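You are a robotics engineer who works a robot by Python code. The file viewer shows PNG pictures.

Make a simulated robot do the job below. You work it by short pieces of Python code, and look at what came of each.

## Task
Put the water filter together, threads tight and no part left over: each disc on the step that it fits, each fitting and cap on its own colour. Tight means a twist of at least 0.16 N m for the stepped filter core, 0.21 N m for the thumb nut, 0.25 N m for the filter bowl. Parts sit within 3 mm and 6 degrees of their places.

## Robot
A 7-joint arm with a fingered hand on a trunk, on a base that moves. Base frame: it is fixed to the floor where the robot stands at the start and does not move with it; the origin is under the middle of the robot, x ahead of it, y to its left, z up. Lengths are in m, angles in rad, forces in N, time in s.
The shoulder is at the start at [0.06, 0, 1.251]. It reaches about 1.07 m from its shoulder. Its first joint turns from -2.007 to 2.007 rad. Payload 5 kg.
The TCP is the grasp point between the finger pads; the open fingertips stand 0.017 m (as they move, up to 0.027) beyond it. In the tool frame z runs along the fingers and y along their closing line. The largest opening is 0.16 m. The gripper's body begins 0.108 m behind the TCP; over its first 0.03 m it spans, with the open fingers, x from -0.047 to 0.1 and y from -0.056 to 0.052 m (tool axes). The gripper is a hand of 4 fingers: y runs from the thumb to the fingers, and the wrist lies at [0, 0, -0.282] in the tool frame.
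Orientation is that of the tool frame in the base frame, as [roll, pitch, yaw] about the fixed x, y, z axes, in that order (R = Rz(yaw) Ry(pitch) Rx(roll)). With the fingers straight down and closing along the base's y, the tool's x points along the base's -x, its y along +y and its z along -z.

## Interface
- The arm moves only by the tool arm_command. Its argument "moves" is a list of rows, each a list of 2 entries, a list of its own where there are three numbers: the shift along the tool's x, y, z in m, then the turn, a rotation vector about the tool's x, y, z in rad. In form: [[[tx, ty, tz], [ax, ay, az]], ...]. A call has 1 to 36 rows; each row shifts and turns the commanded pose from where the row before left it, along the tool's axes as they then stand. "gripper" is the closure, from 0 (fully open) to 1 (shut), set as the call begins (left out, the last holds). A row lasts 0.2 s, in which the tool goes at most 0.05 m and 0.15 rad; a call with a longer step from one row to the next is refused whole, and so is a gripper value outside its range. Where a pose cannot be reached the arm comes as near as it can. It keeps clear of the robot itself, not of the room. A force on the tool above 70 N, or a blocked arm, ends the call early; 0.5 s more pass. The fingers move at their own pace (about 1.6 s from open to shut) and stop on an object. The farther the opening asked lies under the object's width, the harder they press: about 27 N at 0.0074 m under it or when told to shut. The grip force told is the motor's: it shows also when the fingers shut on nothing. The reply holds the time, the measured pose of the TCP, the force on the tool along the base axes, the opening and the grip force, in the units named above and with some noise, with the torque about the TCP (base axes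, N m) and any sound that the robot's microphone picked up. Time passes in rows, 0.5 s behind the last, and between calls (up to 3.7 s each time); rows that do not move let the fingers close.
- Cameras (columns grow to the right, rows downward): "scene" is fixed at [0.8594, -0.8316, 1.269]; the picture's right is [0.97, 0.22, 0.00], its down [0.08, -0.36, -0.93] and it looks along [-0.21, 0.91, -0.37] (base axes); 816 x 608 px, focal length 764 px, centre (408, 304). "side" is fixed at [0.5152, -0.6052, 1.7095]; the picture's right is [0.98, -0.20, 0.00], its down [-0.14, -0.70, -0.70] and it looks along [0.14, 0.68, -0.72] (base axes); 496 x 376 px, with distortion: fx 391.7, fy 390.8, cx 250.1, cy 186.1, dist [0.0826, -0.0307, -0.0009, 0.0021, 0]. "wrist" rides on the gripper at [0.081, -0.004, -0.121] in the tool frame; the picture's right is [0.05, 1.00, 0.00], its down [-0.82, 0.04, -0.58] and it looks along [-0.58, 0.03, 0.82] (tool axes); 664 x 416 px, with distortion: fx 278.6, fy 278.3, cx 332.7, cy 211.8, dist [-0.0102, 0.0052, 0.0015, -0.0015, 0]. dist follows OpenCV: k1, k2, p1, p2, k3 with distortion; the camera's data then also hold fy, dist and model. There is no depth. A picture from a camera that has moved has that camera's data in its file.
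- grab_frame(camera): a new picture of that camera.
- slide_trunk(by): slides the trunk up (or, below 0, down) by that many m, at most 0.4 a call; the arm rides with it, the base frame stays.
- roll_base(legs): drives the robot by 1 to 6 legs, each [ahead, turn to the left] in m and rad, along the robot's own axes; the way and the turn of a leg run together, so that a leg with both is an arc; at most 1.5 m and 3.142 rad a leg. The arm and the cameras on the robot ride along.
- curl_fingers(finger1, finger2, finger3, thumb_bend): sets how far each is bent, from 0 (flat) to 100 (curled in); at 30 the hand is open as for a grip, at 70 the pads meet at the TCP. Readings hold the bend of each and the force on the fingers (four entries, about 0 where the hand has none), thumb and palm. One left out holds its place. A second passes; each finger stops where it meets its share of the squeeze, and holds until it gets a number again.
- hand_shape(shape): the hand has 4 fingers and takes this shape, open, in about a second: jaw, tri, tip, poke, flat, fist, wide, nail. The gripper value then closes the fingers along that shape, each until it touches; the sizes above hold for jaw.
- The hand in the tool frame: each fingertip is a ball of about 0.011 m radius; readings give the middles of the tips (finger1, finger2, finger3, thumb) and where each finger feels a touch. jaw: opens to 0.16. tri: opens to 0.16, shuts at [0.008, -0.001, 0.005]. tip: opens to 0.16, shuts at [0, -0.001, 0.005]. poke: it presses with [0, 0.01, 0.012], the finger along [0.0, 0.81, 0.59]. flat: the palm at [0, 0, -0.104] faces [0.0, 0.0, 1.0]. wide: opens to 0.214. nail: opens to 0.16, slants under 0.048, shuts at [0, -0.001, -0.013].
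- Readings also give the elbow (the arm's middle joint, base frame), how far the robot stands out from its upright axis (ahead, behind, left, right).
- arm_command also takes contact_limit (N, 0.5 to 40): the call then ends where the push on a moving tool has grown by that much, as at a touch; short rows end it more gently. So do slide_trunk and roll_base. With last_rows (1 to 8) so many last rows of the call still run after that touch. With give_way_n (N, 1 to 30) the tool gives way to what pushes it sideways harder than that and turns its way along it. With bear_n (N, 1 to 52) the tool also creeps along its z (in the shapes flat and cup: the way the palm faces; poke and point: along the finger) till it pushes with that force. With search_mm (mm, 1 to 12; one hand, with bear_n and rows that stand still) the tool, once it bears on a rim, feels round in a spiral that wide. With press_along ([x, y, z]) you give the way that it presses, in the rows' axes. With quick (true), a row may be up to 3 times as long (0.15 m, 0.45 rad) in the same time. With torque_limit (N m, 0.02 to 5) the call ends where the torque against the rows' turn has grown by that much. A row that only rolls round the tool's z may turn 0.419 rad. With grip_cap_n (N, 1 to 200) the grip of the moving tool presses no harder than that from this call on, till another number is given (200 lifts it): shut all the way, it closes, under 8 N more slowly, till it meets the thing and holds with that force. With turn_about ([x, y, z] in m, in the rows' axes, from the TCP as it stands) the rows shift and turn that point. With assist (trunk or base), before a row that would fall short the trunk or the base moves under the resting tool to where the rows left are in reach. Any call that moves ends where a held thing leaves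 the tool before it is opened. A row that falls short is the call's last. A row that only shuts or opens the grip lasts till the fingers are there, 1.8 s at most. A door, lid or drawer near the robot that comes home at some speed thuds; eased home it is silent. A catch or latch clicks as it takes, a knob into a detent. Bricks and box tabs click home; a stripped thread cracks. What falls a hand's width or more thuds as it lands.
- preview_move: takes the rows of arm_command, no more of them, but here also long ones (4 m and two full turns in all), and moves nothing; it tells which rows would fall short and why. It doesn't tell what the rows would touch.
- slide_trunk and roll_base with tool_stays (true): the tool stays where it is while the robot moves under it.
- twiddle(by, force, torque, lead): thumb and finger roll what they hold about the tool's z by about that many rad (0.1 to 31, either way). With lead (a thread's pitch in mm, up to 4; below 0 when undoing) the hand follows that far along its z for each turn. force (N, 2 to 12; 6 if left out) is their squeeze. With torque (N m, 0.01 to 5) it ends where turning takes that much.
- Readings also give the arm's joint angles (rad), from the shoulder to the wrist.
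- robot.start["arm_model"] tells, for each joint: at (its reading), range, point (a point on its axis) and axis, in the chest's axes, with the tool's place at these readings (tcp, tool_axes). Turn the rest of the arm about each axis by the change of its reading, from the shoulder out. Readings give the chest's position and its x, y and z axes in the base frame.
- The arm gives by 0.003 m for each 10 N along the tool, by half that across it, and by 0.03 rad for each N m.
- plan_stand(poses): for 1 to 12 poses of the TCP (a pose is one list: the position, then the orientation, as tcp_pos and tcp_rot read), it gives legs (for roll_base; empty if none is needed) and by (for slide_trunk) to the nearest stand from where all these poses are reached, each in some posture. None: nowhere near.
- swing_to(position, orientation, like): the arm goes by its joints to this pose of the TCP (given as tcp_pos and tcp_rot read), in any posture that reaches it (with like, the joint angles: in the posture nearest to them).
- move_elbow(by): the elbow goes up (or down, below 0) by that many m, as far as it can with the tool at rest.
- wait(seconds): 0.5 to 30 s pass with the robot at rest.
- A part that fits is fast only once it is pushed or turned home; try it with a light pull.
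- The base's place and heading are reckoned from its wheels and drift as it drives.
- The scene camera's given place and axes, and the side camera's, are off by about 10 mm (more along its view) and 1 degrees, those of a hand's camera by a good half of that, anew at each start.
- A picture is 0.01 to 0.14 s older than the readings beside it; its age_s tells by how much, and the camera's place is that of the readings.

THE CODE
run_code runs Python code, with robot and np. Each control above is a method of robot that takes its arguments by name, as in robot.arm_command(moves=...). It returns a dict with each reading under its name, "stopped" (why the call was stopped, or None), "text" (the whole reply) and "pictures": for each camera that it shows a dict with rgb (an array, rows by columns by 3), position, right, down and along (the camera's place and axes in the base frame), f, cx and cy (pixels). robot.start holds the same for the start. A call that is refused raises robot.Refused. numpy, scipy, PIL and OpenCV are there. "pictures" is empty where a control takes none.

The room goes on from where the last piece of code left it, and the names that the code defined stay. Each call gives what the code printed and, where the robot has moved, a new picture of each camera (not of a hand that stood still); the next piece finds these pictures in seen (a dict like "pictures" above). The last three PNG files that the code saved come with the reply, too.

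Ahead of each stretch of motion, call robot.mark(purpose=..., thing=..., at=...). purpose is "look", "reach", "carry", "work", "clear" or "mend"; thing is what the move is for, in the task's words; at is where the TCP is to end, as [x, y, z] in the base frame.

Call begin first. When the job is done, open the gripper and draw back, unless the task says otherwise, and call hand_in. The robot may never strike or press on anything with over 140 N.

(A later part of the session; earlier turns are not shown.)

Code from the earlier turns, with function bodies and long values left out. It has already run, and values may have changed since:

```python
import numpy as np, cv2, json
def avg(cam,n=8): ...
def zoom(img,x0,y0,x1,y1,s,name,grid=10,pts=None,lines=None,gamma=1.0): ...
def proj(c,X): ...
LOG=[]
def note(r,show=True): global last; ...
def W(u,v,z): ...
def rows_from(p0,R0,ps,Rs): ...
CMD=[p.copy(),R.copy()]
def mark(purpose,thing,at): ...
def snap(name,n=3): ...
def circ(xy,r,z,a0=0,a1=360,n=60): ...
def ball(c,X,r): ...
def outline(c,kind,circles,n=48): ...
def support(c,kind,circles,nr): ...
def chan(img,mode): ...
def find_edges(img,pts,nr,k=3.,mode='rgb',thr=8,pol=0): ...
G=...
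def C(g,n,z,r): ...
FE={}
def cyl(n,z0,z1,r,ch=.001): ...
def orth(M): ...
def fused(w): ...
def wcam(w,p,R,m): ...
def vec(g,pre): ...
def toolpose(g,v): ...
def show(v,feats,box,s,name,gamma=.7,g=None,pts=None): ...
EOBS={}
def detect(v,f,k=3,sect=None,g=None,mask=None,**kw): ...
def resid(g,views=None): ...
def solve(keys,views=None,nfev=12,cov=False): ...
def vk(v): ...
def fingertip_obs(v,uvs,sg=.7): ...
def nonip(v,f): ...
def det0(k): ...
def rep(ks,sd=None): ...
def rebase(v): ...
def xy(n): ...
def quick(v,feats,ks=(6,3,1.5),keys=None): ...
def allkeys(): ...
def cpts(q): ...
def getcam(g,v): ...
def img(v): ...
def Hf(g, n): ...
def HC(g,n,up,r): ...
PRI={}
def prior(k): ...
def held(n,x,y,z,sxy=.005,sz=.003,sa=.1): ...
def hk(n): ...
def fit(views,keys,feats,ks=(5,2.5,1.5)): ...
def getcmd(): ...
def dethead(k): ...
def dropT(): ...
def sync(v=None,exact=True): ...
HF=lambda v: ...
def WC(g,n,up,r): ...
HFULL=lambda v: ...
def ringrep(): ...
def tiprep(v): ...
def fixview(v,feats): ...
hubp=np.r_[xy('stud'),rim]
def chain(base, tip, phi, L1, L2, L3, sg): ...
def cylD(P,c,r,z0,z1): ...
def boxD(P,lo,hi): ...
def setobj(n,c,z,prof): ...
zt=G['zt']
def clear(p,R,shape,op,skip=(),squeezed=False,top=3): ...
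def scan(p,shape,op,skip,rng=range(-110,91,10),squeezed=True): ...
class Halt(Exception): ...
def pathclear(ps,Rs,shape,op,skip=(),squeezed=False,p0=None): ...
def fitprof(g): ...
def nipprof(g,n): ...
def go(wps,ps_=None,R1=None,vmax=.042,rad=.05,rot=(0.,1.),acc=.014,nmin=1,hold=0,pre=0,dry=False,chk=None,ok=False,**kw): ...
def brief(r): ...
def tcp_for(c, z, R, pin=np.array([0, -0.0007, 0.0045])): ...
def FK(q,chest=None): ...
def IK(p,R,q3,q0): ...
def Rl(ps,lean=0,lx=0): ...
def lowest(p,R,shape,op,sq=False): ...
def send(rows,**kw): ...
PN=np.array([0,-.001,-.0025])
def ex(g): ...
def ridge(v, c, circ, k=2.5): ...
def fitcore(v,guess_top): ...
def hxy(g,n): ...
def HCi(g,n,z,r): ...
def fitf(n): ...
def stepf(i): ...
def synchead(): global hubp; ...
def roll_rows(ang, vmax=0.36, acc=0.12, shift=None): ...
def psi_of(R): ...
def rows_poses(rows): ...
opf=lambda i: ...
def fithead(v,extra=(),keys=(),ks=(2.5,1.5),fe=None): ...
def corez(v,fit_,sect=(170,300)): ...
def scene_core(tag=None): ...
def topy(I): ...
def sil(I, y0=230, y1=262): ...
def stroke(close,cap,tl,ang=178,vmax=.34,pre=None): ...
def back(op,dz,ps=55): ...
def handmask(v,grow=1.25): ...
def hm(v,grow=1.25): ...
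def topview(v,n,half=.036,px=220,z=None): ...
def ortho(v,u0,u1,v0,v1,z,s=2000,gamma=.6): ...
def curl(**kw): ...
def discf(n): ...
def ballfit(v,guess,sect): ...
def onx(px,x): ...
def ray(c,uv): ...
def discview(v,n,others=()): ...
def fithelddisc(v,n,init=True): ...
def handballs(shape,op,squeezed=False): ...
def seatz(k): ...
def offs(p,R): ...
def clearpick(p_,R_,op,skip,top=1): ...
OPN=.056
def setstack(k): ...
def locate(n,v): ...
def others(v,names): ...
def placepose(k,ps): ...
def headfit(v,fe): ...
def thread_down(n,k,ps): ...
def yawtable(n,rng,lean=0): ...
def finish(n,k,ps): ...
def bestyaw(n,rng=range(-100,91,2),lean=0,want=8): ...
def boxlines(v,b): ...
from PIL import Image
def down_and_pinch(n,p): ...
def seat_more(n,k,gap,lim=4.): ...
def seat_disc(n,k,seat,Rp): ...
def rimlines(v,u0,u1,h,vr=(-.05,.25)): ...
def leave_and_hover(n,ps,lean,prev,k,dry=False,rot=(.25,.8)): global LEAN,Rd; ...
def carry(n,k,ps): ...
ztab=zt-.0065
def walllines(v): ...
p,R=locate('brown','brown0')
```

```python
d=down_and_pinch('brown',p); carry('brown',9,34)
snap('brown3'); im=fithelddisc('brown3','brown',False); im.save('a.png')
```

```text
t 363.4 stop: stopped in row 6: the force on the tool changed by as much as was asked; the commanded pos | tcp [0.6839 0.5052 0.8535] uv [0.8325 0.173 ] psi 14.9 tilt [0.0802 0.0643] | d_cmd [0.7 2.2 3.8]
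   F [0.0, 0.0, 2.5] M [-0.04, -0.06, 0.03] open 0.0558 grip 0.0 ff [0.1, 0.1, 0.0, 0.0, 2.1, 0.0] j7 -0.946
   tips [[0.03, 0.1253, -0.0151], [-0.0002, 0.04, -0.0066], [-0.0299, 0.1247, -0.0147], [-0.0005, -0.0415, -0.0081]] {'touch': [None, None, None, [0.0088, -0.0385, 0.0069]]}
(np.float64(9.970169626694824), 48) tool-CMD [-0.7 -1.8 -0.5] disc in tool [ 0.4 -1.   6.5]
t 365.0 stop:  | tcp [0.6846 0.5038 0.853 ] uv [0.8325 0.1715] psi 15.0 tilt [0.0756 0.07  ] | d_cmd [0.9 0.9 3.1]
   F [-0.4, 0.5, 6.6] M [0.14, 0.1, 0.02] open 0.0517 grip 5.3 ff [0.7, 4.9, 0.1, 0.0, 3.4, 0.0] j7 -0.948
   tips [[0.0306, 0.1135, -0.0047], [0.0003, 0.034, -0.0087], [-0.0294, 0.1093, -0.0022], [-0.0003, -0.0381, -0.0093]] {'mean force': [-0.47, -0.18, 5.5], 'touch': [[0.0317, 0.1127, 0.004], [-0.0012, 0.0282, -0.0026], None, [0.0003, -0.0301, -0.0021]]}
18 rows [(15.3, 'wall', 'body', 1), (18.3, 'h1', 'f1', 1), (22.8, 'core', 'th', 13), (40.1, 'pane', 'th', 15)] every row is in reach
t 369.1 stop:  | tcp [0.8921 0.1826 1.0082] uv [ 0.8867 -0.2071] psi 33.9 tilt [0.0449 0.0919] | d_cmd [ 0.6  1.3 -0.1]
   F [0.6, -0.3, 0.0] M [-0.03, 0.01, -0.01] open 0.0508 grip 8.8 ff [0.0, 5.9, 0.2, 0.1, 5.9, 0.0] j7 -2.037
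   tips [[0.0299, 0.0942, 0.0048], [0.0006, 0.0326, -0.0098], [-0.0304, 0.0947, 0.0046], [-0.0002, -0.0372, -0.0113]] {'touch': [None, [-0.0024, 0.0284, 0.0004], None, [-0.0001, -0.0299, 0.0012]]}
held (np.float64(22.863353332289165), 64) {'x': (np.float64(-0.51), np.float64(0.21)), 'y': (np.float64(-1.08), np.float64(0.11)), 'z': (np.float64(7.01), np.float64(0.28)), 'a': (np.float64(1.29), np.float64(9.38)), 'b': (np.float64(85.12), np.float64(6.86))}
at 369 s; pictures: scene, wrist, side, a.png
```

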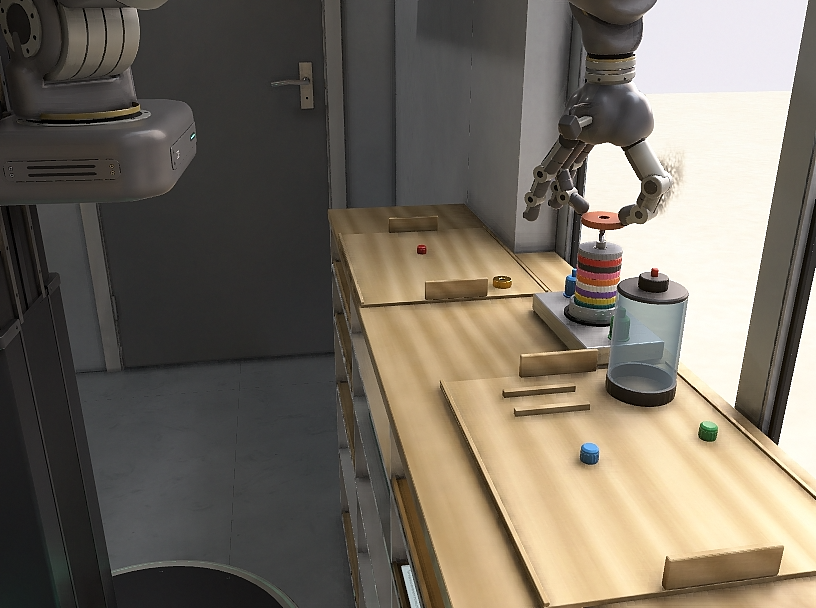

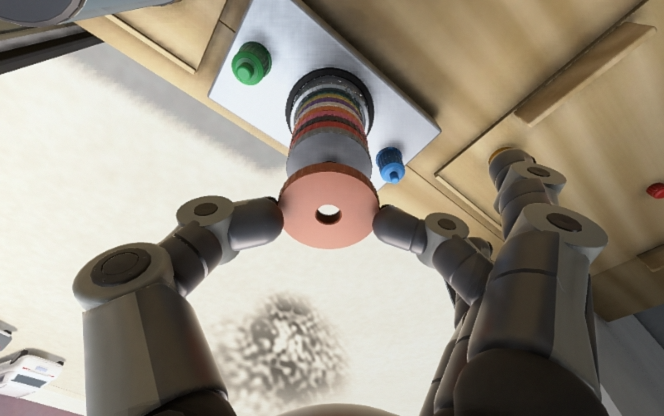

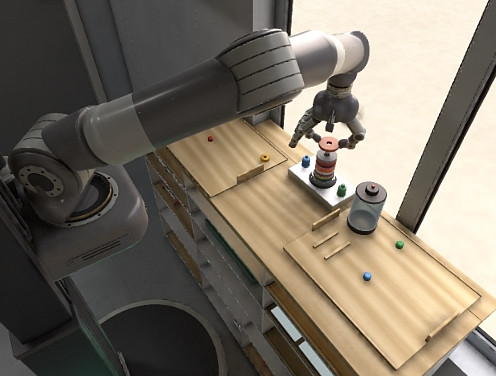

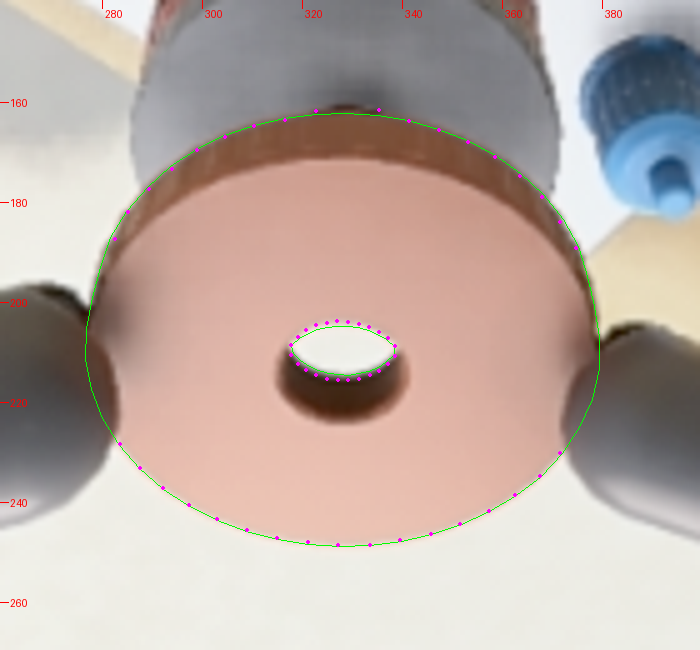

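```python
seat,Rp=thread_down('brown',9,34); gap=seat_disc('brown',9,seat,Rp)
show('brown5',['rs','mg','step9'],(230,100,430,280),5,'a.png')
q,_=avg('scene',6); zoom(q['rgb'],540,210,670,340,7,'b.png');
```

```text
held (np.float64(23.266560338776042), 65) {'x': (np.float64(-0.5), np.float64(0.21)), 'y': (np.float64(-1.04), np.float64(0.11)), 'z': (np.float64(7.03), np.float64(0.28)), 'a': (np.float64(1.9), np.float64(9.41)), 'b': (np.float64(82.88), np.float64(6.97))}
brown3 (np.float64(14.521694403733513), 109) head moved [np.float64(0.02), np.float64(0.13), np.float64(0.15)] tool-CMD [-0.1  0.6 -0.3]
hub uv 0.8866366928430802 -0.20800256850190282 ang -0.008117668271574749 core_z 0.0
   disc-hub xy [0.48 0.79] bottom above plate 133.0 tilt [ 4. 20.]
3 rows; clearance [(20.8, 'core', 'th', 3), (20.9, 'stack', 'th', 3), (39.8, 'pane', 'th', 1), (71.4, 'bfit', 'f3', 3)]
every row is in reach
t 370.1 stop:  | tcp [0.8905 0.181  0.9867] uv [ 0.8846 -0.2079] psi 33.9 tilt [0.0489 0.0813] | d_cmd [-0.4 -0.3  0.5]
   F [0.5, -0.8, -0.9] M [-0.04, 0.01, -0.01] open 0.0498 grip 9.1 ff [0.1, 6.4, 0.0, 0.0, 6.4, 0.0] j7 -2.002
   tips [[0.0299, 0.0942, 0.0048], [0.0006, 0.0326, -0.0098], [-0.0303, 0.0945, 0.0047], [0.0005, -0.0364, -0.0114]] {'touch': [None, [-0.0031, 0.0279, 0.0003], None, [-0.0005, -0.03, 0.0012]]}
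brown4 (np.float64(10.366618818373794), 72) tool-CMD [-0.63  0.59 -0.32] hub in tool [-0.96 -1.88  0.09] {}
   disc-hub xy [-0.61  0.61] bottom above plate 111.0 tilt [ 8. 11.]
t 371.4 stop:  | tcp [0.8922 0.1803 0.9744] uv [ 0.8859 -0.2092] psi 33.9 tilt [0.0508 0.0801] | d_cmd [ 1.3 -1.   2. ]
   F [1.2, 0.7, 3.0] M [-0.02, -0.06, -0.02] open 0.0496 grip 8.9 ff [0.1, 6.8, 0.0, 0.1, 7.2, 0.1] j7 -1.991
   tips [[0.0299, 0.0942, 0.0048], [0.0006, 0.0326, -0.0098], [-0.0303, 0.0945, 0.0047], [0.0, -0.0365, -0.0125]] {'touch': [None, [-0.0029, 0.0275, -0.0001], None, [-0.0005, -0.0298, 0.0014]]}
brown5 (np.float64(7.5937813684401245), 72) tool-CMD [ 0.51 -0.03  1.22] hub in tool [-0.9  -0.58  0.09] {}
   disc-hub xy [ 0.54 -0.01] bottom above plate 98.7 tilt [ 8. 10.]
   gap to seat -0.1
at 371 s; pictures: scene, wrist, side, a.png, b.png
```

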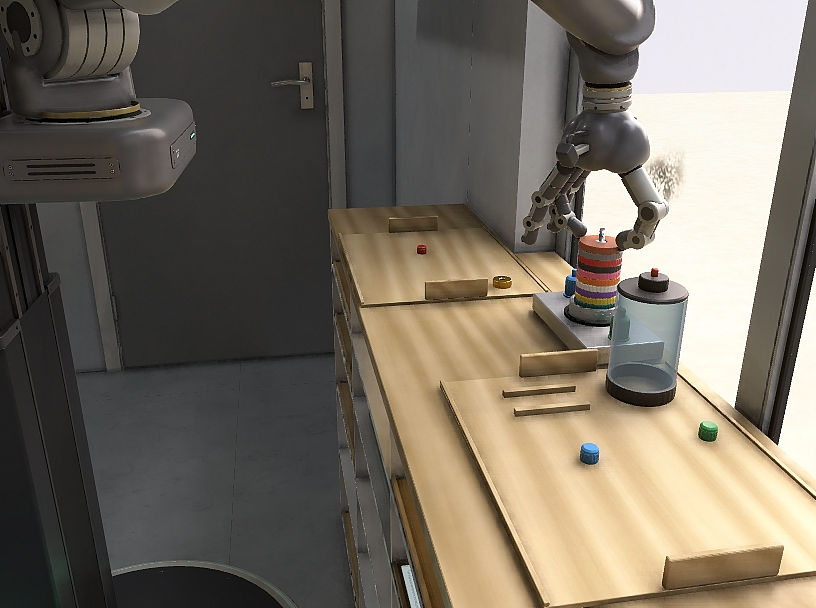

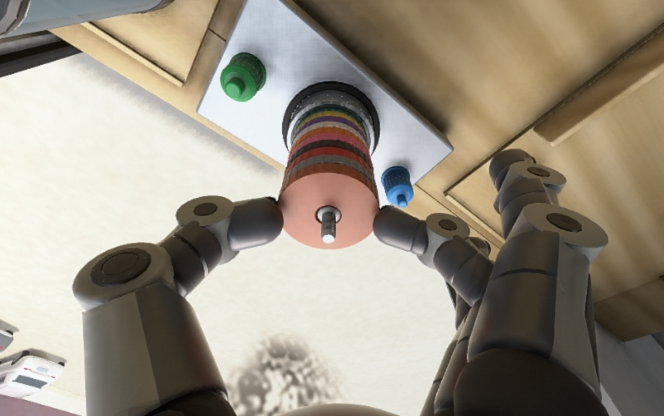

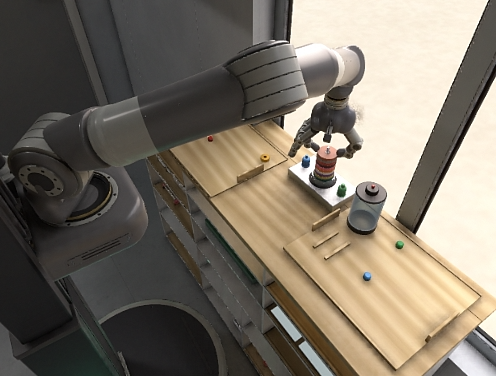

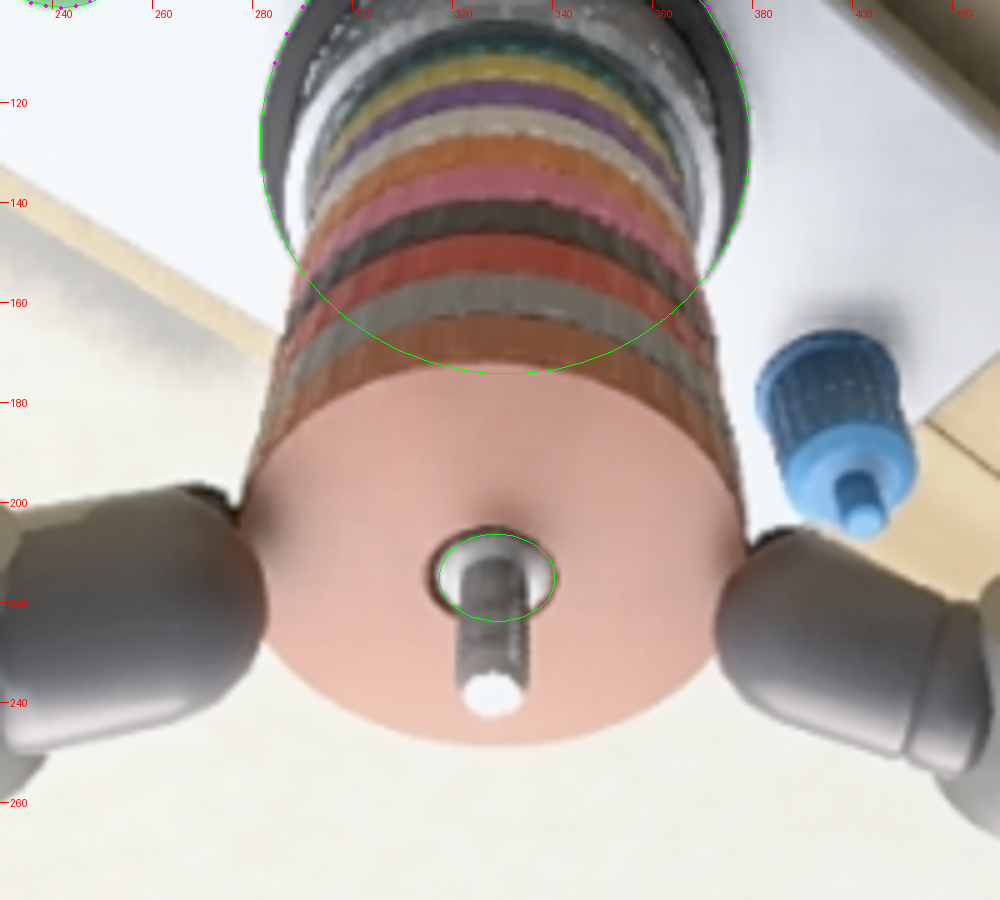

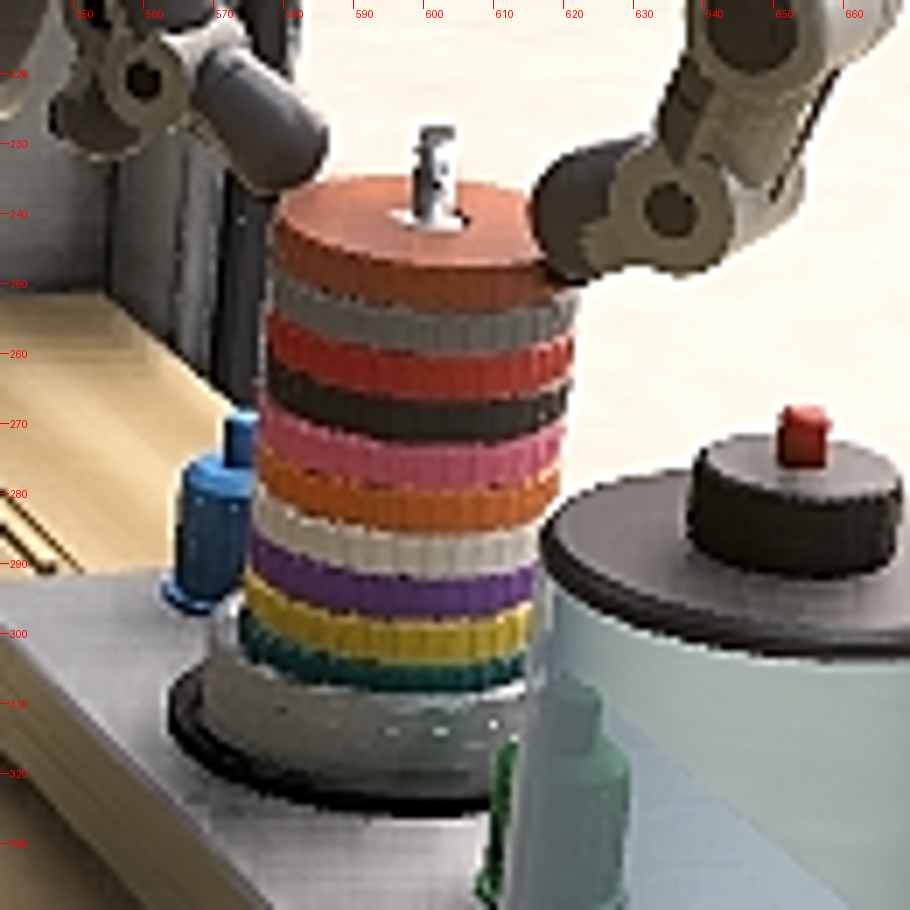

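```python
for k_ in[k_ for k_ in EOBS if k_[1] in('nut','nut_h')]: del EOBS[k_]
vs=['black0','black1','gray0','gray1','pink0','pink1']
G['nut_hr']=.004; PRI['nut_hr']=(.004,.002); PRI['nut_r']=(.015,.002); PRI['nut_h']=(.012,.003)
for k_ in('_x','_y'): PRI['nut'+k_]=(G['nut'+k_],.004)
ims=[]
for v in vs:
    x0=(G['nut_x'],G['nut_y'])
    o=fit([v],['nut_x','nut_y','nut_r','nut_h'],[(v,'nut',None,dict(mask=hm(v,1.0)))],ks=(5,2.5,1.5))
    print(v,o[:2],{k:(round(G[k]*1e3,2),round(o[2][k]*1e3,2)) for k in o[2]})
    c=proj(getcam(G,v),np.r_[xy('nut'),zt+.006])[0]
    ims.append(show(v,['nut'],(c[0]-45,c[1]-45,c[0]+45,c[1]+45),5,None,gamma=.9))
Wd=Image.new('RGB',(1350,900))
for i,im in enumerate(ims): Wd.paste(im,(450*(i%3),450*(i//3)))
Wd.save('a.png')
```

```text
black0 (np.float64(5.472623764622019), 136) {'nut_x': (np.float64(746.17), np.float64(0.22)), 'nut_y': (np.float64(328.47), np.float64(0.07)), 'nut_r': (np.float64(15.09), np.float64(0.15)), 'nut_h': (np.float64(10.43), np.float64(0.9))}
black1 (np.float64(5.075608316863986), 118) {'nut_x': (np.float64(745.77), np.float64(0.22)), 'nut_y': (np.float64(327.84), np.float64(0.07)), 'nut_r': (np.float64(15.01), np.float64(0.15)), 'nut_h': (np.float64(10.96), np.float64(0.77))}
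gray0 (np.float64(12.46099211530471), 111) {'nut_x': (np.float64(745.49), np.float64(0.24)), 'nut_y': (np.float64(326.87), np.float64(0.08)), 'nut_r': (np.float64(15.05), np.float64(0.11)), 'nut_h': (np.float64(11.28), np.float64(0.28))}
gray1 (np.float64(9.288025864147317), 88) {'nut_x': (np.float64(745.67), np.float64(0.21)), 'nut_y': (np.float64(327.02), np.float64(0.08)), 'nut_r': (np.float64(15.08), np.float64(0.11)), 'nut_h': (np.float64(11.14), np.float64(0.23))}
pink0 (np.float64(10.14462241135628), 137) {'nut_x': (np.float64(742.61), np.float64(0.4)), 'nut_y': (np.float64(326.62), np.float64(0.23)), 'nut_r': (np.float64(14.52), np.float64(0.21)), 'nut_h': (np.float64(11.74), np.float64(0.37))}
pink1 (np.float64(12.443054232669246), 119) {'nut_x': (np.float64(743.14), np.float64(0.39)), 'nut_y': (np.float64(326.76), np.float64(0.23)), 'nut_r': (np.float64(14.59), np.float64(0.2)), 'nut_h': (np.float64(11.79), np.float64(0.32))}
at 371 s; pictures: a.png
```

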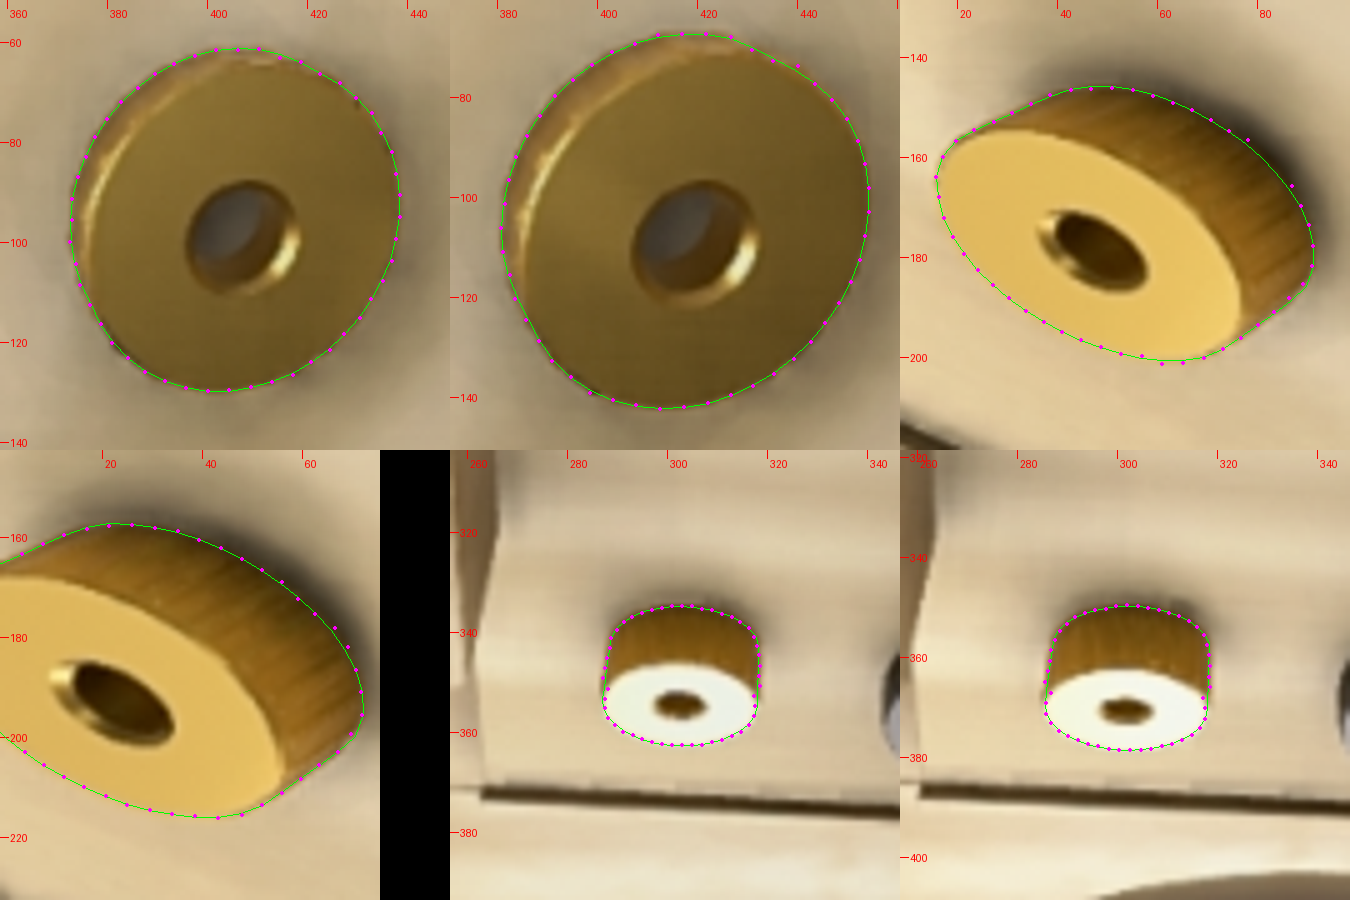

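```python
G['nut_r']=.015; G['nut_h']=.0112; G['nut_x']=.7458; G['nut_y']=.3277; setobj('nut',xy('nut'),zt,[(.015,0,.0112)])
setstack(10); ztop=seatz(10); print('step top',ztop,ztop-G['zh'], 'disc top',seatz(9)+G['disc_h'])
for ps in list(range(100,-140,-10)):
    R_=Rl(ps); 
    a=clear(np.r_[hubp[:2],ztop+.019],R_,'jaw',.030,['stack','core'],False,1); a2=clear(np.r_[hubp[:2],ztop+.019],R_,'jaw',.042,['stack','core'],False,1)
    b=clear(np.r_[hubp[:2],ztop+.002],R_,'nail2',.030,['stack','core'],True,1); b2=clear(np.r_[hubp[:2],ztop+.002],R_,'nail2',.042,['stack','core'],False,1)
    print(ps,a,a2,'| nail',b,b2)
print(last['joint angles'],last["joints allow a turn about the tool's z of"])
```

```text
step top 0.9757693974492224 0.1078 disc top 0.9750317698243368
100 [(4.6, 'pane', 'th')] [(1.5, 'pane', 'th')] | nail [(8.6, 'pane', 'th')] [(6.1, 'pane', 'th')]
90 [(3.5, 'pane', 'th')] [(0.3, 'pane', 'th')] | nail [(8.1, 'pane', 'th')] [(5.5, 'pane', 'th')]
80 [(4.6, 'pane', 'th')] [(1.5, 'pane', 'th')] | nail [(8.6, 'pane', 'th')] [(6.1, 'pane', 'th')]
70 [(7.3, 'pane', 'th')] [(4.3, 'pane', 'th')] | nail [(11.3, 'pane', 'th')] [(8.9, 'pane', 'th')]
60 [(12.0, 'pane', 'th')] [(9.2, 'pane', 'th')] | nail [(16.0, 'pane', 'th')] [(13.9, 'pane', 'th')]
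50 [(18.8, 'pane', 'th')] [(16.3, 'pane', 'th')] | nail [(22.7, 'pane', 'th')] [(20.8, 'pane', 'th')]
40 [(27.4, 'pane', 'th')] [(25.3, 'pane', 'th')] | nail [(27.7, 'pane', 'body')] [(27.7, 'pane', 'body')]
30 [(30.2, 'pane', 'body')] [(30.2, 'pane', 'body')] | nail [(30.2, 'pane', 'body')] [(30.2, 'pane', 'body')]
20 [(32.4, 'pane', 'wrist')] [(32.4, 'pane', 'wrist')] | nail [(32.4, 'pane', 'wrist')] [(32.4, 'pane', 'wrist')]
10 [(32.4, 'pane', 'wrist')] [(32.4, 'pane', 'wrist')] | nail [(32.4, 'pane', 'wrist')] [(32.4, 'pane', 'wrist')]
0 [(32.4, 'pane', 'wrist')] [(32.4, 'pane', 'wrist')] | nail [(32.4, 'pane', 'wrist')] [(32.4, 'pane', 'wrist')]
-10 [(27.9, 'pane', 'box')] [(27.9, 'pane', 'box')] | nail [(27.9, 'pane', 'box')] [(27.9, 'pane', 'box')]
-20 [(25.0, 'pane', 'box')] [(25.0, 'pane', 'box')] | nail [(12.8, 'pane', 'f3')] [(12.8, 'pane', 'f3')]
-30 [(23.8, 'pane', 'box')] [(23.0, 'pane', 'f3')] | nail [(-4.6, 'pane', 'f3')] [(-4.6, 'pane', 'f3')]
-40 [(18.3, 'pane', 'f3')] [(16.8, 'pane', 'f3')] | nail [(-19.3, 'pane', 'f3')] [(-19.3, 'pane', 'f3')]
-50 [(14.4, 'pane', 'f3')] [(12.5, 'pane', 'f3')] | nail [(-30.9, 'pane', 'f3')] [(-30.9, 'pane', 'f3')]
-60 [(12.4, 'pane', 'f3')] [(10.3, 'pane', 'f3')] | nail [(-39.0, 'pane', 'f3')] [(-39.0, 'pane', 'f3')]
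-70 [(12.6, 'pane', 'f3')] [(10.2, 'pane', 'f3')] | nail [(-43.4, 'pane', 'f3')] [(-43.4, 'pane', 'f3')]
-80 [(14.8, 'pane', 'f3')] [(12.4, 'pane', 'f3')] | nail [(-44.0, 'pane', 'f3')] [(-44.0, 'pane', 'f3')]
-90 [(19.1, 'pane', 'f3')] [(16.6, 'pane', 'f3')] | nail [(-40.6, 'pane', 'f1')] [(-40.6, 'pane', 'f1')]
-100 [(14.8, 'pane', 'f1')] [(12.4, 'pane', 'f1')] | nail [(-44.0, 'pane', 'f1')] [(-44.0, 'pane', 'f1')]
-110 [(12.6, 'pane', 'f1')] [(10.2, 'pane', 'f1')] | nail [(-43.4, 'pane', 'f1')] [(-43.4, 'pane', 'f1')]
-120 [(12.4, 'pane', 'f1')] [(10.3, 'pane', 'f1')] | nail [(-39.0, 'pane', 'f1')] [(-39.0, 'pane', 'f1')]
-130 [(11.5, 'pane', 'cam')] [(11.5, 'pane', 'cam')] | nail [(-30.9, 'pane', 'f1')] [(-30.9, 'pane', 'f1')]
[0.677, 1.119, 1.031, 1.506, -1.351, 1.206, -1.991] [6.283, -0.873]
at 371 s; pictures: none, as the robot has not moved
```

```python
for r_ in LOG:
    if r_.get('shape')=='jaw' and r_['clock']>100 or (r_.get('shape')=='nail' and r_['opening']<.044):
        tp=np.array(r_['fingertips'])
        print(round(r_['clock'],1),r_['shape'],'op',r_['opening'],'grip',r_['grasp_force'],'ff',r_['finger forces'],'Mz',r_['moment'][2],'f2',tp[1],'th',tp[3],'touch',(r_.get('touch') or [None]*4)[1],(r_.get('touch') or [None]*4)[3])
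```

```text
24.9 nail op 0.0227 grip 0.1 ff [0.0, 0.0, 0.0, 0.0, 0.0, 0.0] Mz 0.01 f2 [ 0.001   0.0188 -0.0113] th [-0.0009 -0.0283 -0.0143] touch None None
26.1 nail op 0.0164 grip 0.1 ff [0.0, 0.0, 0.0, 0.0, 0.1, 0.1] Mz 0.0 f2 [-0.0001  0.0179 -0.0118] th [ 0.0002 -0.0212 -0.0142] touch None None
27.8 nail op 0.0165 grip 0.1 ff [0.0, 0.1, 0.0, 0.1, 0.0, 0.0] Mz 0.0 f2 [-0.0001  0.0179 -0.0118] th [ 0.0002 -0.0212 -0.0142] touch None None
29.1 nail op 0.0165 grip 0.0 ff [0.1, 0.7, 0.0, 0.0, 2.8, 0.0] Mz -0.02 f2 [-0.0001  0.0179 -0.0118] th [ 0.0002 -0.0212 -0.0142] touch [-0.0002, 0.0179, -0.0026] [-0.0004, -0.0216, -0.0023]
30.8 nail op 0.0 grip 5.0 ff [2.5, 3.9, 2.8, 0.0, 2.9, 0.1] Mz 0.1 f2 [ 0.0002  0.0088 -0.0122] th [-0.0006 -0.0138 -0.0137] touch [-0.0013, 0.0014, -0.0035] [-0.001, -0.0048, -0.0071]
32.0 nail op 0.0 grip 5.1 ff [0.1, 4.5, 0.1, 0.0, 3.4, 0.0] Mz -0.02 f2 [ 0.0002  0.0088 -0.0122] th [-0.0006 -0.0138 -0.0137] touch [-0.0009, 0.002, -0.004] [-0.0001, -0.0051, -0.0063]
37.1 nail op 0.0 grip 5.0 ff [0.0, 4.5, 0.0, 0.0, 4.6, 0.1] Mz 0.03 f2 [ 0.0002  0.0088 -0.0122] th [-0.0006 -0.0138 -0.0137] touch [-0.0015, 0.0012, -0.0029] [-0.0007, -0.0053, -0.0059]
38.2 nail op 0.0 grip 5.3 ff [0.0, 4.5, 0.0, 0.0, 4.6, 0.0] Mz 0.01 f2 [ 0.0002  0.0088 -0.0122] th [-0.0006 -0.0138 -0.0137] touch [-0.0024, 0.0013, -0.0026] [-0.0015, -0.0054, -0.0058]
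39.4 nail op 0.0 grip 4.7 ff [0.0, 4.6, 0.0, 0.0, 4.6, 0.0] Mz -0.01 f2 [ 0.0002  0.0088 -0.0122] th [-0.0006 -0.0138 -0.0137] touch [-0.003, 0.0011, -0.0037] [-0.0014, -0.0054, -0.0069]
41.5 nail op 0.0189 grip 0.2 ff [0.1, 0.0, 0.1, 0.0, 0.0, 0.0] Mz -0.01 f2 [-0.0003  0.0203 -0.0108] th [-0.0006 -0.0228 -0.0138] touch None None
42.9 nail op 0.0189 grip 0.1 ff [0.0, 0.0, 0.0, 0.0, 0.0, 0.0] Mz -0.02 f2 [-0.0003  0.0203 -0.0108] th [-0.0006 -0.0228 -0.0138] touch None None
44.1 nail op 0.019 grip 0.1 ff [0.0, 1.3, 0.0, 0.0, 0.0, 0.1] Mz 0.0 f2 [ 0.      0.0197 -0.0114] th [-0.0006 -0.0228 -0.0138] touch [0.006, 0.0222, -0.0041] None
45.2 nail op 0.0188 grip 0.0 ff [0.1, 0.1, 0.1, 0.0, 0.0, 0.0] Mz -0.02 f2 [ 0.0004  0.0198 -0.0102] th [-0.0006 -0.0228 -0.0138] touch None None
47.2 nail op 0.0191 grip 0.0 ff [0.0, 1.8, 0.0, 0.0, 0.7, 0.0] Mz -0.03 f2 [-0.0002  0.0195 -0.0118] th [-0.0006 -0.0228 -0.0138] touch [0.0057, 0.0213, -0.0019] [0.0106, -0.0174, -0.014]
49.2 nail op 0.0198 grip 0.0 ff [0.0, 0.0, 0.0, 0.1, 0.1, 0.0] Mz -0.03 f2 [-0.0002  0.0195 -0.0118] th [-0.0006 -0.0228 -0.0138] touch None None
149.6 jaw op 0.1592 grip 0.0 ff [0.1, 0.1, 0.1, 0.1, 0.1, 0.0] Mz 0.0 f2 [0.     0.0767 0.0103] th [-0.0006 -0.0839  0.0082] touch None None
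152.1 jaw op 0.0467 grip 0.1 ff [0.0, 0.1, 0.0, 0.0, 0.0, 0.0] Mz 0.02 f2 [-0.0004  0.0322  0.006 ] th [-0.0006 -0.0375  0.0033] touch None None
153.2 jaw op 0.0321 grip 9.8 ff [0.0, 3.0, 0.0, 0.0, 3.4, 0.0] Mz -0.01 f2 [0.0004 0.0267 0.0067] th [ 0.     -0.0271  0.0034] touch [-0.0009, 0.0185, 0.0089] [-0.0006, -0.0159, 0.0032]
156.3 jaw op 0.026 grip 3.8 ff [0.1, 3.7, 0.1, 0.1, 5.2, 0.0] Mz 0.03 f2 [-0.0002  0.0252  0.0065] th [-0.0001 -0.0271  0.005 ] touch [0.0011, 0.0186, 0.0084] [0.0007, -0.0162, 0.0036]
159.8 jaw op 0.0445 grip 0.2 ff [0.0, 0.0, 0.1, 0.0, 0.0, 0.1] Mz -0.03 f2 [0.0003 0.0334 0.0065] th [-0.0001 -0.0345  0.0049] touch None None
163.4 jaw op 0.0216 grip 13.3 ff [0.1, 7.9, 0.0, 0.1, 12.7, 0.0] Mz 0.01 f2 [0.0002 0.027  0.0071] th [ 0.     -0.0243  0.0044] touch [-0.0017, 0.0196, 0.0083] [0.0007, -0.0154, 0.0036]
167.8 jaw op 0.0437 grip 0.0 ff [0.1, 0.0, 0.0, 0.0, 0.0, 0.0] Mz 0.02 f2 [0.     0.0322 0.0057] th [-0.0003 -0.035   0.0029] touch None None
171.3 jaw op 0.0243 grip 13.6 ff [0.1, 7.6, 0.0, 0.0, 12.2, 0.0] Mz 0.01 f2 [0.0008 0.0272 0.0062] th [ 0.     -0.0239  0.0041] touch [0.0012, 0.0195, 0.0091] [0.0001, -0.0148, 0.0038]
175.7 jaw op 0.0432 grip 0.0 ff [0.0, 0.1, 0.0, 0.0, 0.1, 0.0] Mz -0.02 f2 [-0.0001  0.0328  0.0067] th [-0.0007 -0.0339  0.0038] touch None None
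179.2 jaw op 0.0243 grip 13.3 ff [0.1, 8.0, 0.0, 0.0, 13.3, 0.0] Mz 0.06 f2 [0.0001 0.0275 0.0077] th [ 0.0002 -0.0248  0.0037] touch [-0.0006, 0.0188, 0.0081] [0.0007, -0.015, 0.0042]
183.6 jaw op 0.0435 grip 0.1 ff [0.0, 0.0, 0.1, 0.0, 0.0, 0.0] Mz -0.01 f2 [0.0007 0.0317 0.0059] th [-0.0004 -0.0338  0.004 ] touch None None
187.0 jaw op 0.0245 grip 12.3 ff [0.0, 7.2, 0.1, 0.0, 10.9, 0.0] Mz 0.03 f2 [-0.0001  0.0273  0.0072] th [ 0.0008 -0.0245  0.0036] touch [0.0006, 0.0192, 0.0085] [-0.0015, -0.0147, 0.0047]
191.0 jaw op 0.0432 grip 0.0 ff [0.0, 0.1, 0.0, 0.0, 0.1, 0.0] Mz -0.02 f2 [-0.0002  0.0334  0.0054] th [ 0.0002 -0.0342  0.0044] touch None None
195.6 jaw op 0.024 grip 14.3 ff [0.0, 7.3, 0.1, 0.0, 11.2, 0.1] Mz 0.14 f2 [0.     0.0269 0.0061] th [ 0.0002 -0.0231  0.0034] touch [0.0008, 0.0198, 0.0081] [0.0023, -0.0146, 0.0037]
199.6 jaw op 0.0435 grip 0.1 ff [0.0, 0.0, 0.0, 0.0, 0.0, 0.0] Mz -0.02 f2 [0.0004 0.0328 0.0075] th [-0.0002 -0.0351  0.0039] touch None None
201.7 jaw op 0.0237 grip 27.1 ff [0.1, 16.4, 0.1, 0.1, 18.3, 0.0] Mz 0.08 f2 [0.0004 0.0286 0.0067] th [-0.0004 -0.0217  0.0031] touch [0.0008, 0.0221, 0.0095] [-0.0013, -0.0133, 0.0028]
203.4 jaw op 0.0221 grip 20.1 ff [0.0, 13.6, 0.1, 0.0, 13.9, 0.0] Mz 0.24 f2 [-0.0002  0.0282  0.007 ] th [ 0.0003 -0.023   0.0037] touch [0.0004, 0.0209, 0.0087] [-0.0007, -0.0144, 0.0043]
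205.1 jaw op 0.0528 grip 0.1 ff [0.0, 0.0, 0.0, 0.0, 0.0, 0.0] Mz 0.0 f2 [0.0003 0.037  0.0063] th [-0.0002 -0.039   0.0043] touch None None
209.4 jaw op 0.053 grip 0.1 ff [0.0, 0.0, 0.1, 0.0, 0.0, 0.1] Mz 0.0 f2 [0.0003 0.037  0.0063] th [-0.0002 -0.039   0.0043] touch None None
at 371 s; pictures: none, as the robot has not moved
```

```python
G['top_x'],G['top_y']=hubp[:2]; G['tip_x'],G['tip_y']=hubp[:2]; G['tip_r']=.003; G['tip_z']=G['zh']+G['st_top']
for k_ in('top_x','top_y','tip_x','tip_y'): PRI[k_]=(G[k_],.002)
PRI['tip_r']=(.003,.001); PRI['tip_z']=(G['tip_z'],.0005)
Z9=seatz(9)
FE['top']=('hull',lambda g:[C(g,'top',Z9+g['disc_h']-.0005,g['disc_r']),C(g,'top',Z9+g['disc_h'],g['disc_r']-.0005)],{'mode':'chroma','thr':4})
FE['topf']=('hull',lambda g:[C(g,'top',Z9+g['disc_h'],g['disc_r']-.0003)],{'mode':'rgb'})
FE['tip']=('hull',lambda g:[C(g,'tip',g['tip_z'],g['tip_r'])],{'mode':'rgb'})
v='brown5'
o=fit([v],['top_x','top_y','tip_x','tip_y','tip_r'],[(v,'topf',[(200,340),(25,155)]),(v,'tip')],ks=(2,1.5))
print(o[:2],{k:(round((G[k]-{'x':hubp[0],'y':hubp[1],'r':0}[k[-1]])*1e3,2),round(o[2][k]*1e3,2)) for k in o[2]})
show(v,['topf','tip','step9'],(265,155,395,260),8,'a.png');
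```

```text
(np.float64(10.33746879850417), 122) {'top_x': (np.float64(0.87), np.float64(0.12)), 'top_y': (np.float64(0.12), np.float64(0.09)), 'tip_x': (np.float64(0.21), np.float64(0.09)), 'tip_y': (np.float64(-0.15), np.float64(0.09)), 'tip_r': (np.float64(3.05), np.float64(0.06))}
at 371 s; pictures: a.png
```

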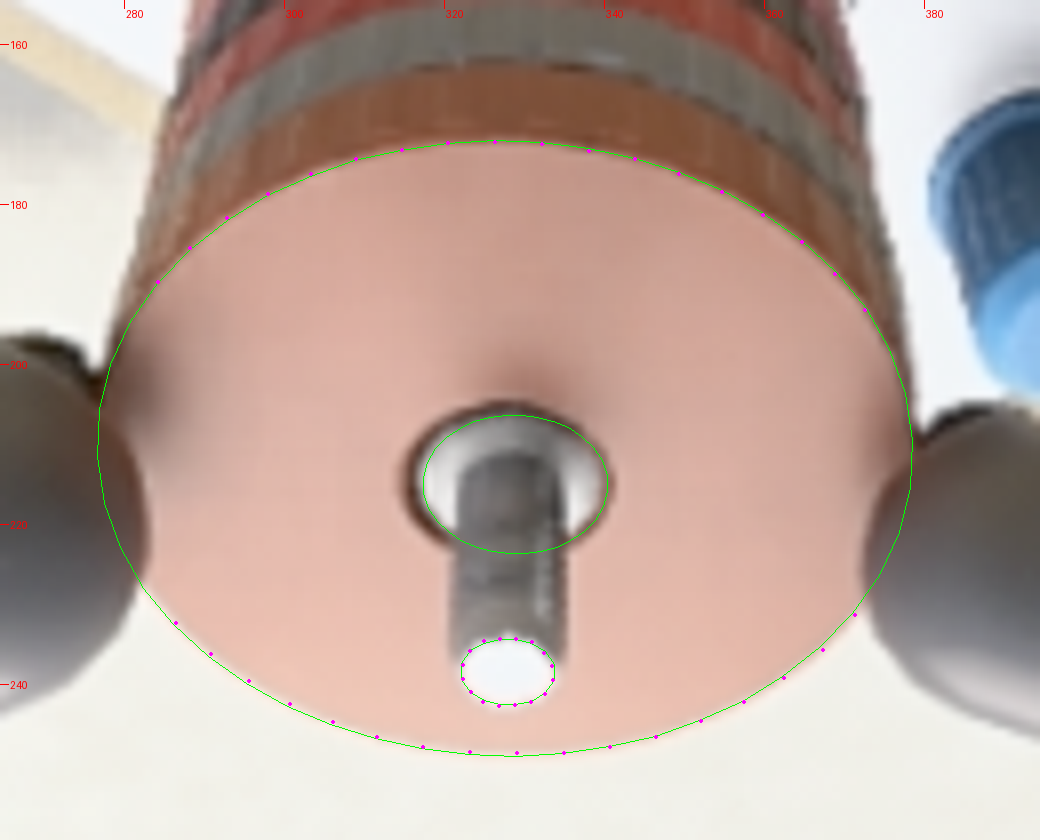

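```python
CMD[:]=getcmd(); LEAN=0; Rd=Rl(45); pd=tcp_for(xy('nut'),zt,Rd,PN); hov=pd+[0,0,.022]
print('pick clearance',clearpick(pd,Rd,.040,['nut'],3))
up=np.r_[CMD[0][:2],1.025]; wp=[up,(up+hov)/2*[1,1,0]+[0,0,1.02],hov+[0,0,.06],hov]
a=dict(R1=Rd,rot=(.2,.8),rad=.035,vmax=.042,acc=.011)
go(wp,dry=True,chk=('nail2',OPN,['stack','collar'],False),**a)
mark('clear','brown disc',up)
send([[list(CMD[1].T@np.array([0,0,.002])),[0,0,0]]]*2,gripper=1-OPN/.16)
if max(last['finger forces'])>1.5: raise Halt('still touching')
mark('reach','thumb nut',pd)
go(wp,chk=('nail2',OPN,['stack','collar'],False),**a)
def locsmall(n,v,sect=None,ks=(6,3,1.5),s=.004):
    snap(v); old=xy(n).copy()
    for k_ in[k_ for k_ in EOBS if k_[1] in(n,n+'_h')]: del EOBS[k_]
    for k_ in('_x','_y'): PRI[n+k_]=(G[n+k_],s)
    o=fit([v],vk(v)+[n+'_x',n+'_y'],[(v,n,sect)],ks=ks); p,R=toolpose(G,v)
    print(n,o[:2],'moved',((xy(n)-old)*1e3).round(1),'tool-CMD',((p-CMD[0])*1e3).round(1),'in tool',(R.T@(np.r_[xy(n),zt]-p)*1e3).round(1))
    return p,R
p,R=locsmall('nut','nut0'); show('nut0',['nut'],(230,120,430,280),5,'a.png');
```

```text
pick clearance [(np.float64(10.8), 'rimB', 'th'), (np.float64(37.1), 'plate', 'th'), (np.float64(39.6), 'bfit', 'th')]
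11 rows; clearance [(17.0, 'nut', 'th', 11), (22.7, 'core', 'th', 1), (25.3, 'rimB', 'th', 11), (39.5, 'pane', 'th', 1)]
every row is in reach
t 372.3 stop:  | tcp [0.8921 0.1806 0.977 ] uv [ 0.8859 -0.2089] psi 33.9 tilt [0.0489 0.0813] | d_cmd [ 0.5 -0.2  0.1]
   F [0.2, 0.0, -0.3] M [-0.03, 0.01, 0.02] open 0.0534 grip 0.0 ff [0.0, 0.1, 0.1, 0.0, 0.2, 0.0] j7 -1.995
   tips [[0.0299, 0.1032, 0.001], [-0.0006, 0.0365, -0.0062], [-0.0292, 0.1026, 0.0007], [0.0013, -0.0405, -0.0079]] {}
11 rows; clearance [(17.0, 'nut', 'th', 11), (23.0, 'core', 'th', 3), (25.3, 'rimB', 'th', 11), (39.5, 'pane', 'th', 1)]
every row is in reach
t 375.1 stop:  | tcp [0.7445 0.3298 0.8656] uv [ 0.8142 -0.0117] psi 45.2 tilt [-0.0015  0.0005] | d_cmd [-0.4  1.8 -0.4]
   F [-0.2, 0.0, -1.1] M [0.0, 0.02, -0.01] open 0.0555 grip 0.1 ff [0.0, 0.0, 0.1, 0.0, 0.0, 0.0] j7 -1.681
   tips [[0.0303, 0.1243, -0.014], [-0.0001, 0.0375, -0.0053], [-0.03, 0.1244, -0.0142], [-0.0001, -0.0411, -0.0081]] {}
nut (np.float64(4.547865373696039), 55) moved [-0.1  0.2] tool-CMD [-0.3  0.8 -1.3] in tool [ 0.5 -1.5 18.2]
at 375 s; pictures: scene, wrist, side, a.png
```

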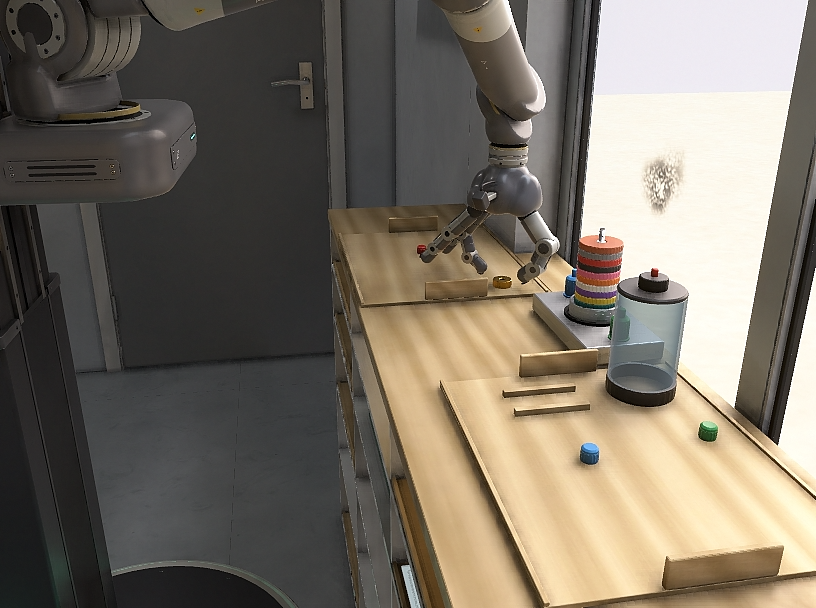

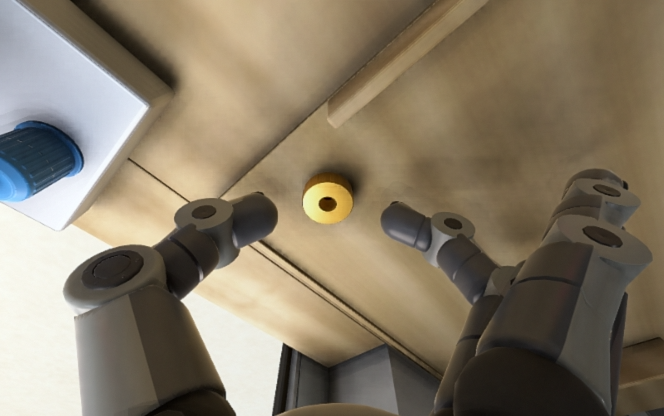

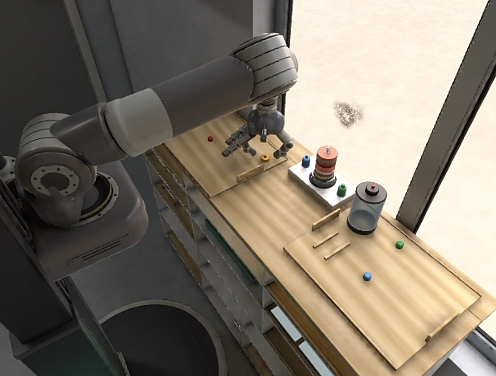

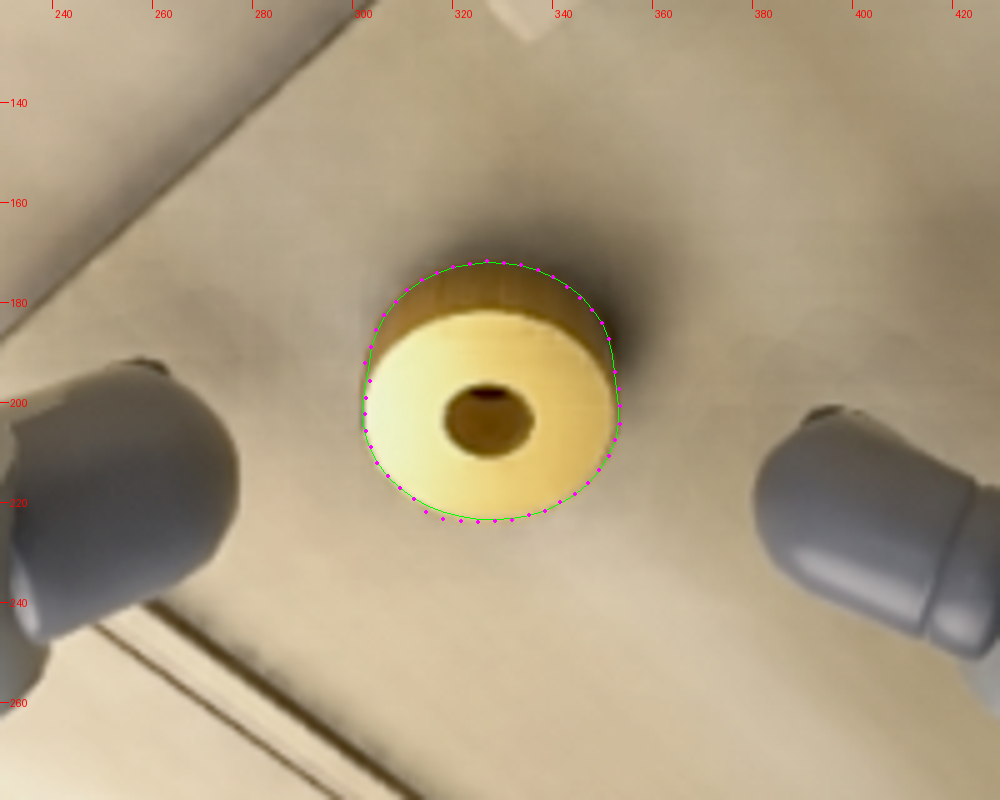

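```python
pd=tcp_for(xy('nut'),zt,Rd,PN); CMD[0]=CMD[0]+(p-CMD[0])*[.8,.8,1]
r=go([pd+[0,0,.013],pd-[0,0,.002]],vmax=.0036,acc=.0036,rad=.002,contact_limit=3,gripper=1-.041/.16)
def smallview(n,v,sect=None):
    snap(v); o=fit([v],vk(v),[(v,n,sect)],ks=(4,2,1.5)); p,R=toolpose(G,v); d=R.T@(np.r_[xy(n),zt]-p)
    print(o[:2],'tool-CMD',((p-CMD[0])*1e3).round(1),'in tool',(d*1e3).round(1)); return p,R,d
p,R,d=smallview('nut','nut1'); show('nut1',['nut'],(230,140,430,300),5,'a.png');
```

```text
t 377.3 stop: stopped in row 7: the force on the tool changed by as much as was asked; the commanded pos | tcp [0.7442 0.3271 0.8461] uv [ 0.8128 -0.014 ] psi 45.2 tilt [-0.0012  0.0015] | d_cmd [-0.6 -1.1  4.1]
   F [-1.4, -0.1, 0.7] M [0.04, 0.02, 0.01] open 0.0401 grip 0.0 ff [0.1, 1.1, 0.1, 0.0, 0.2, 0.0] j7 -1.665
   tips [[0.0297, 0.1247, -0.0141], [0.0001, 0.0311, -0.0119], [-0.0303, 0.1252, -0.0152], [0.0009, -0.0335, -0.0142]] {'touch': [None, [0.0009, 0.0247, -0.001], None, None]}
(np.float64(4.6660432504875216), 49) tool-CMD [-0.1  0.6 -1.1] in tool [-0.7 -1.5 -1.5]
at 377 s; pictures: scene, wrist, side, a.png
```

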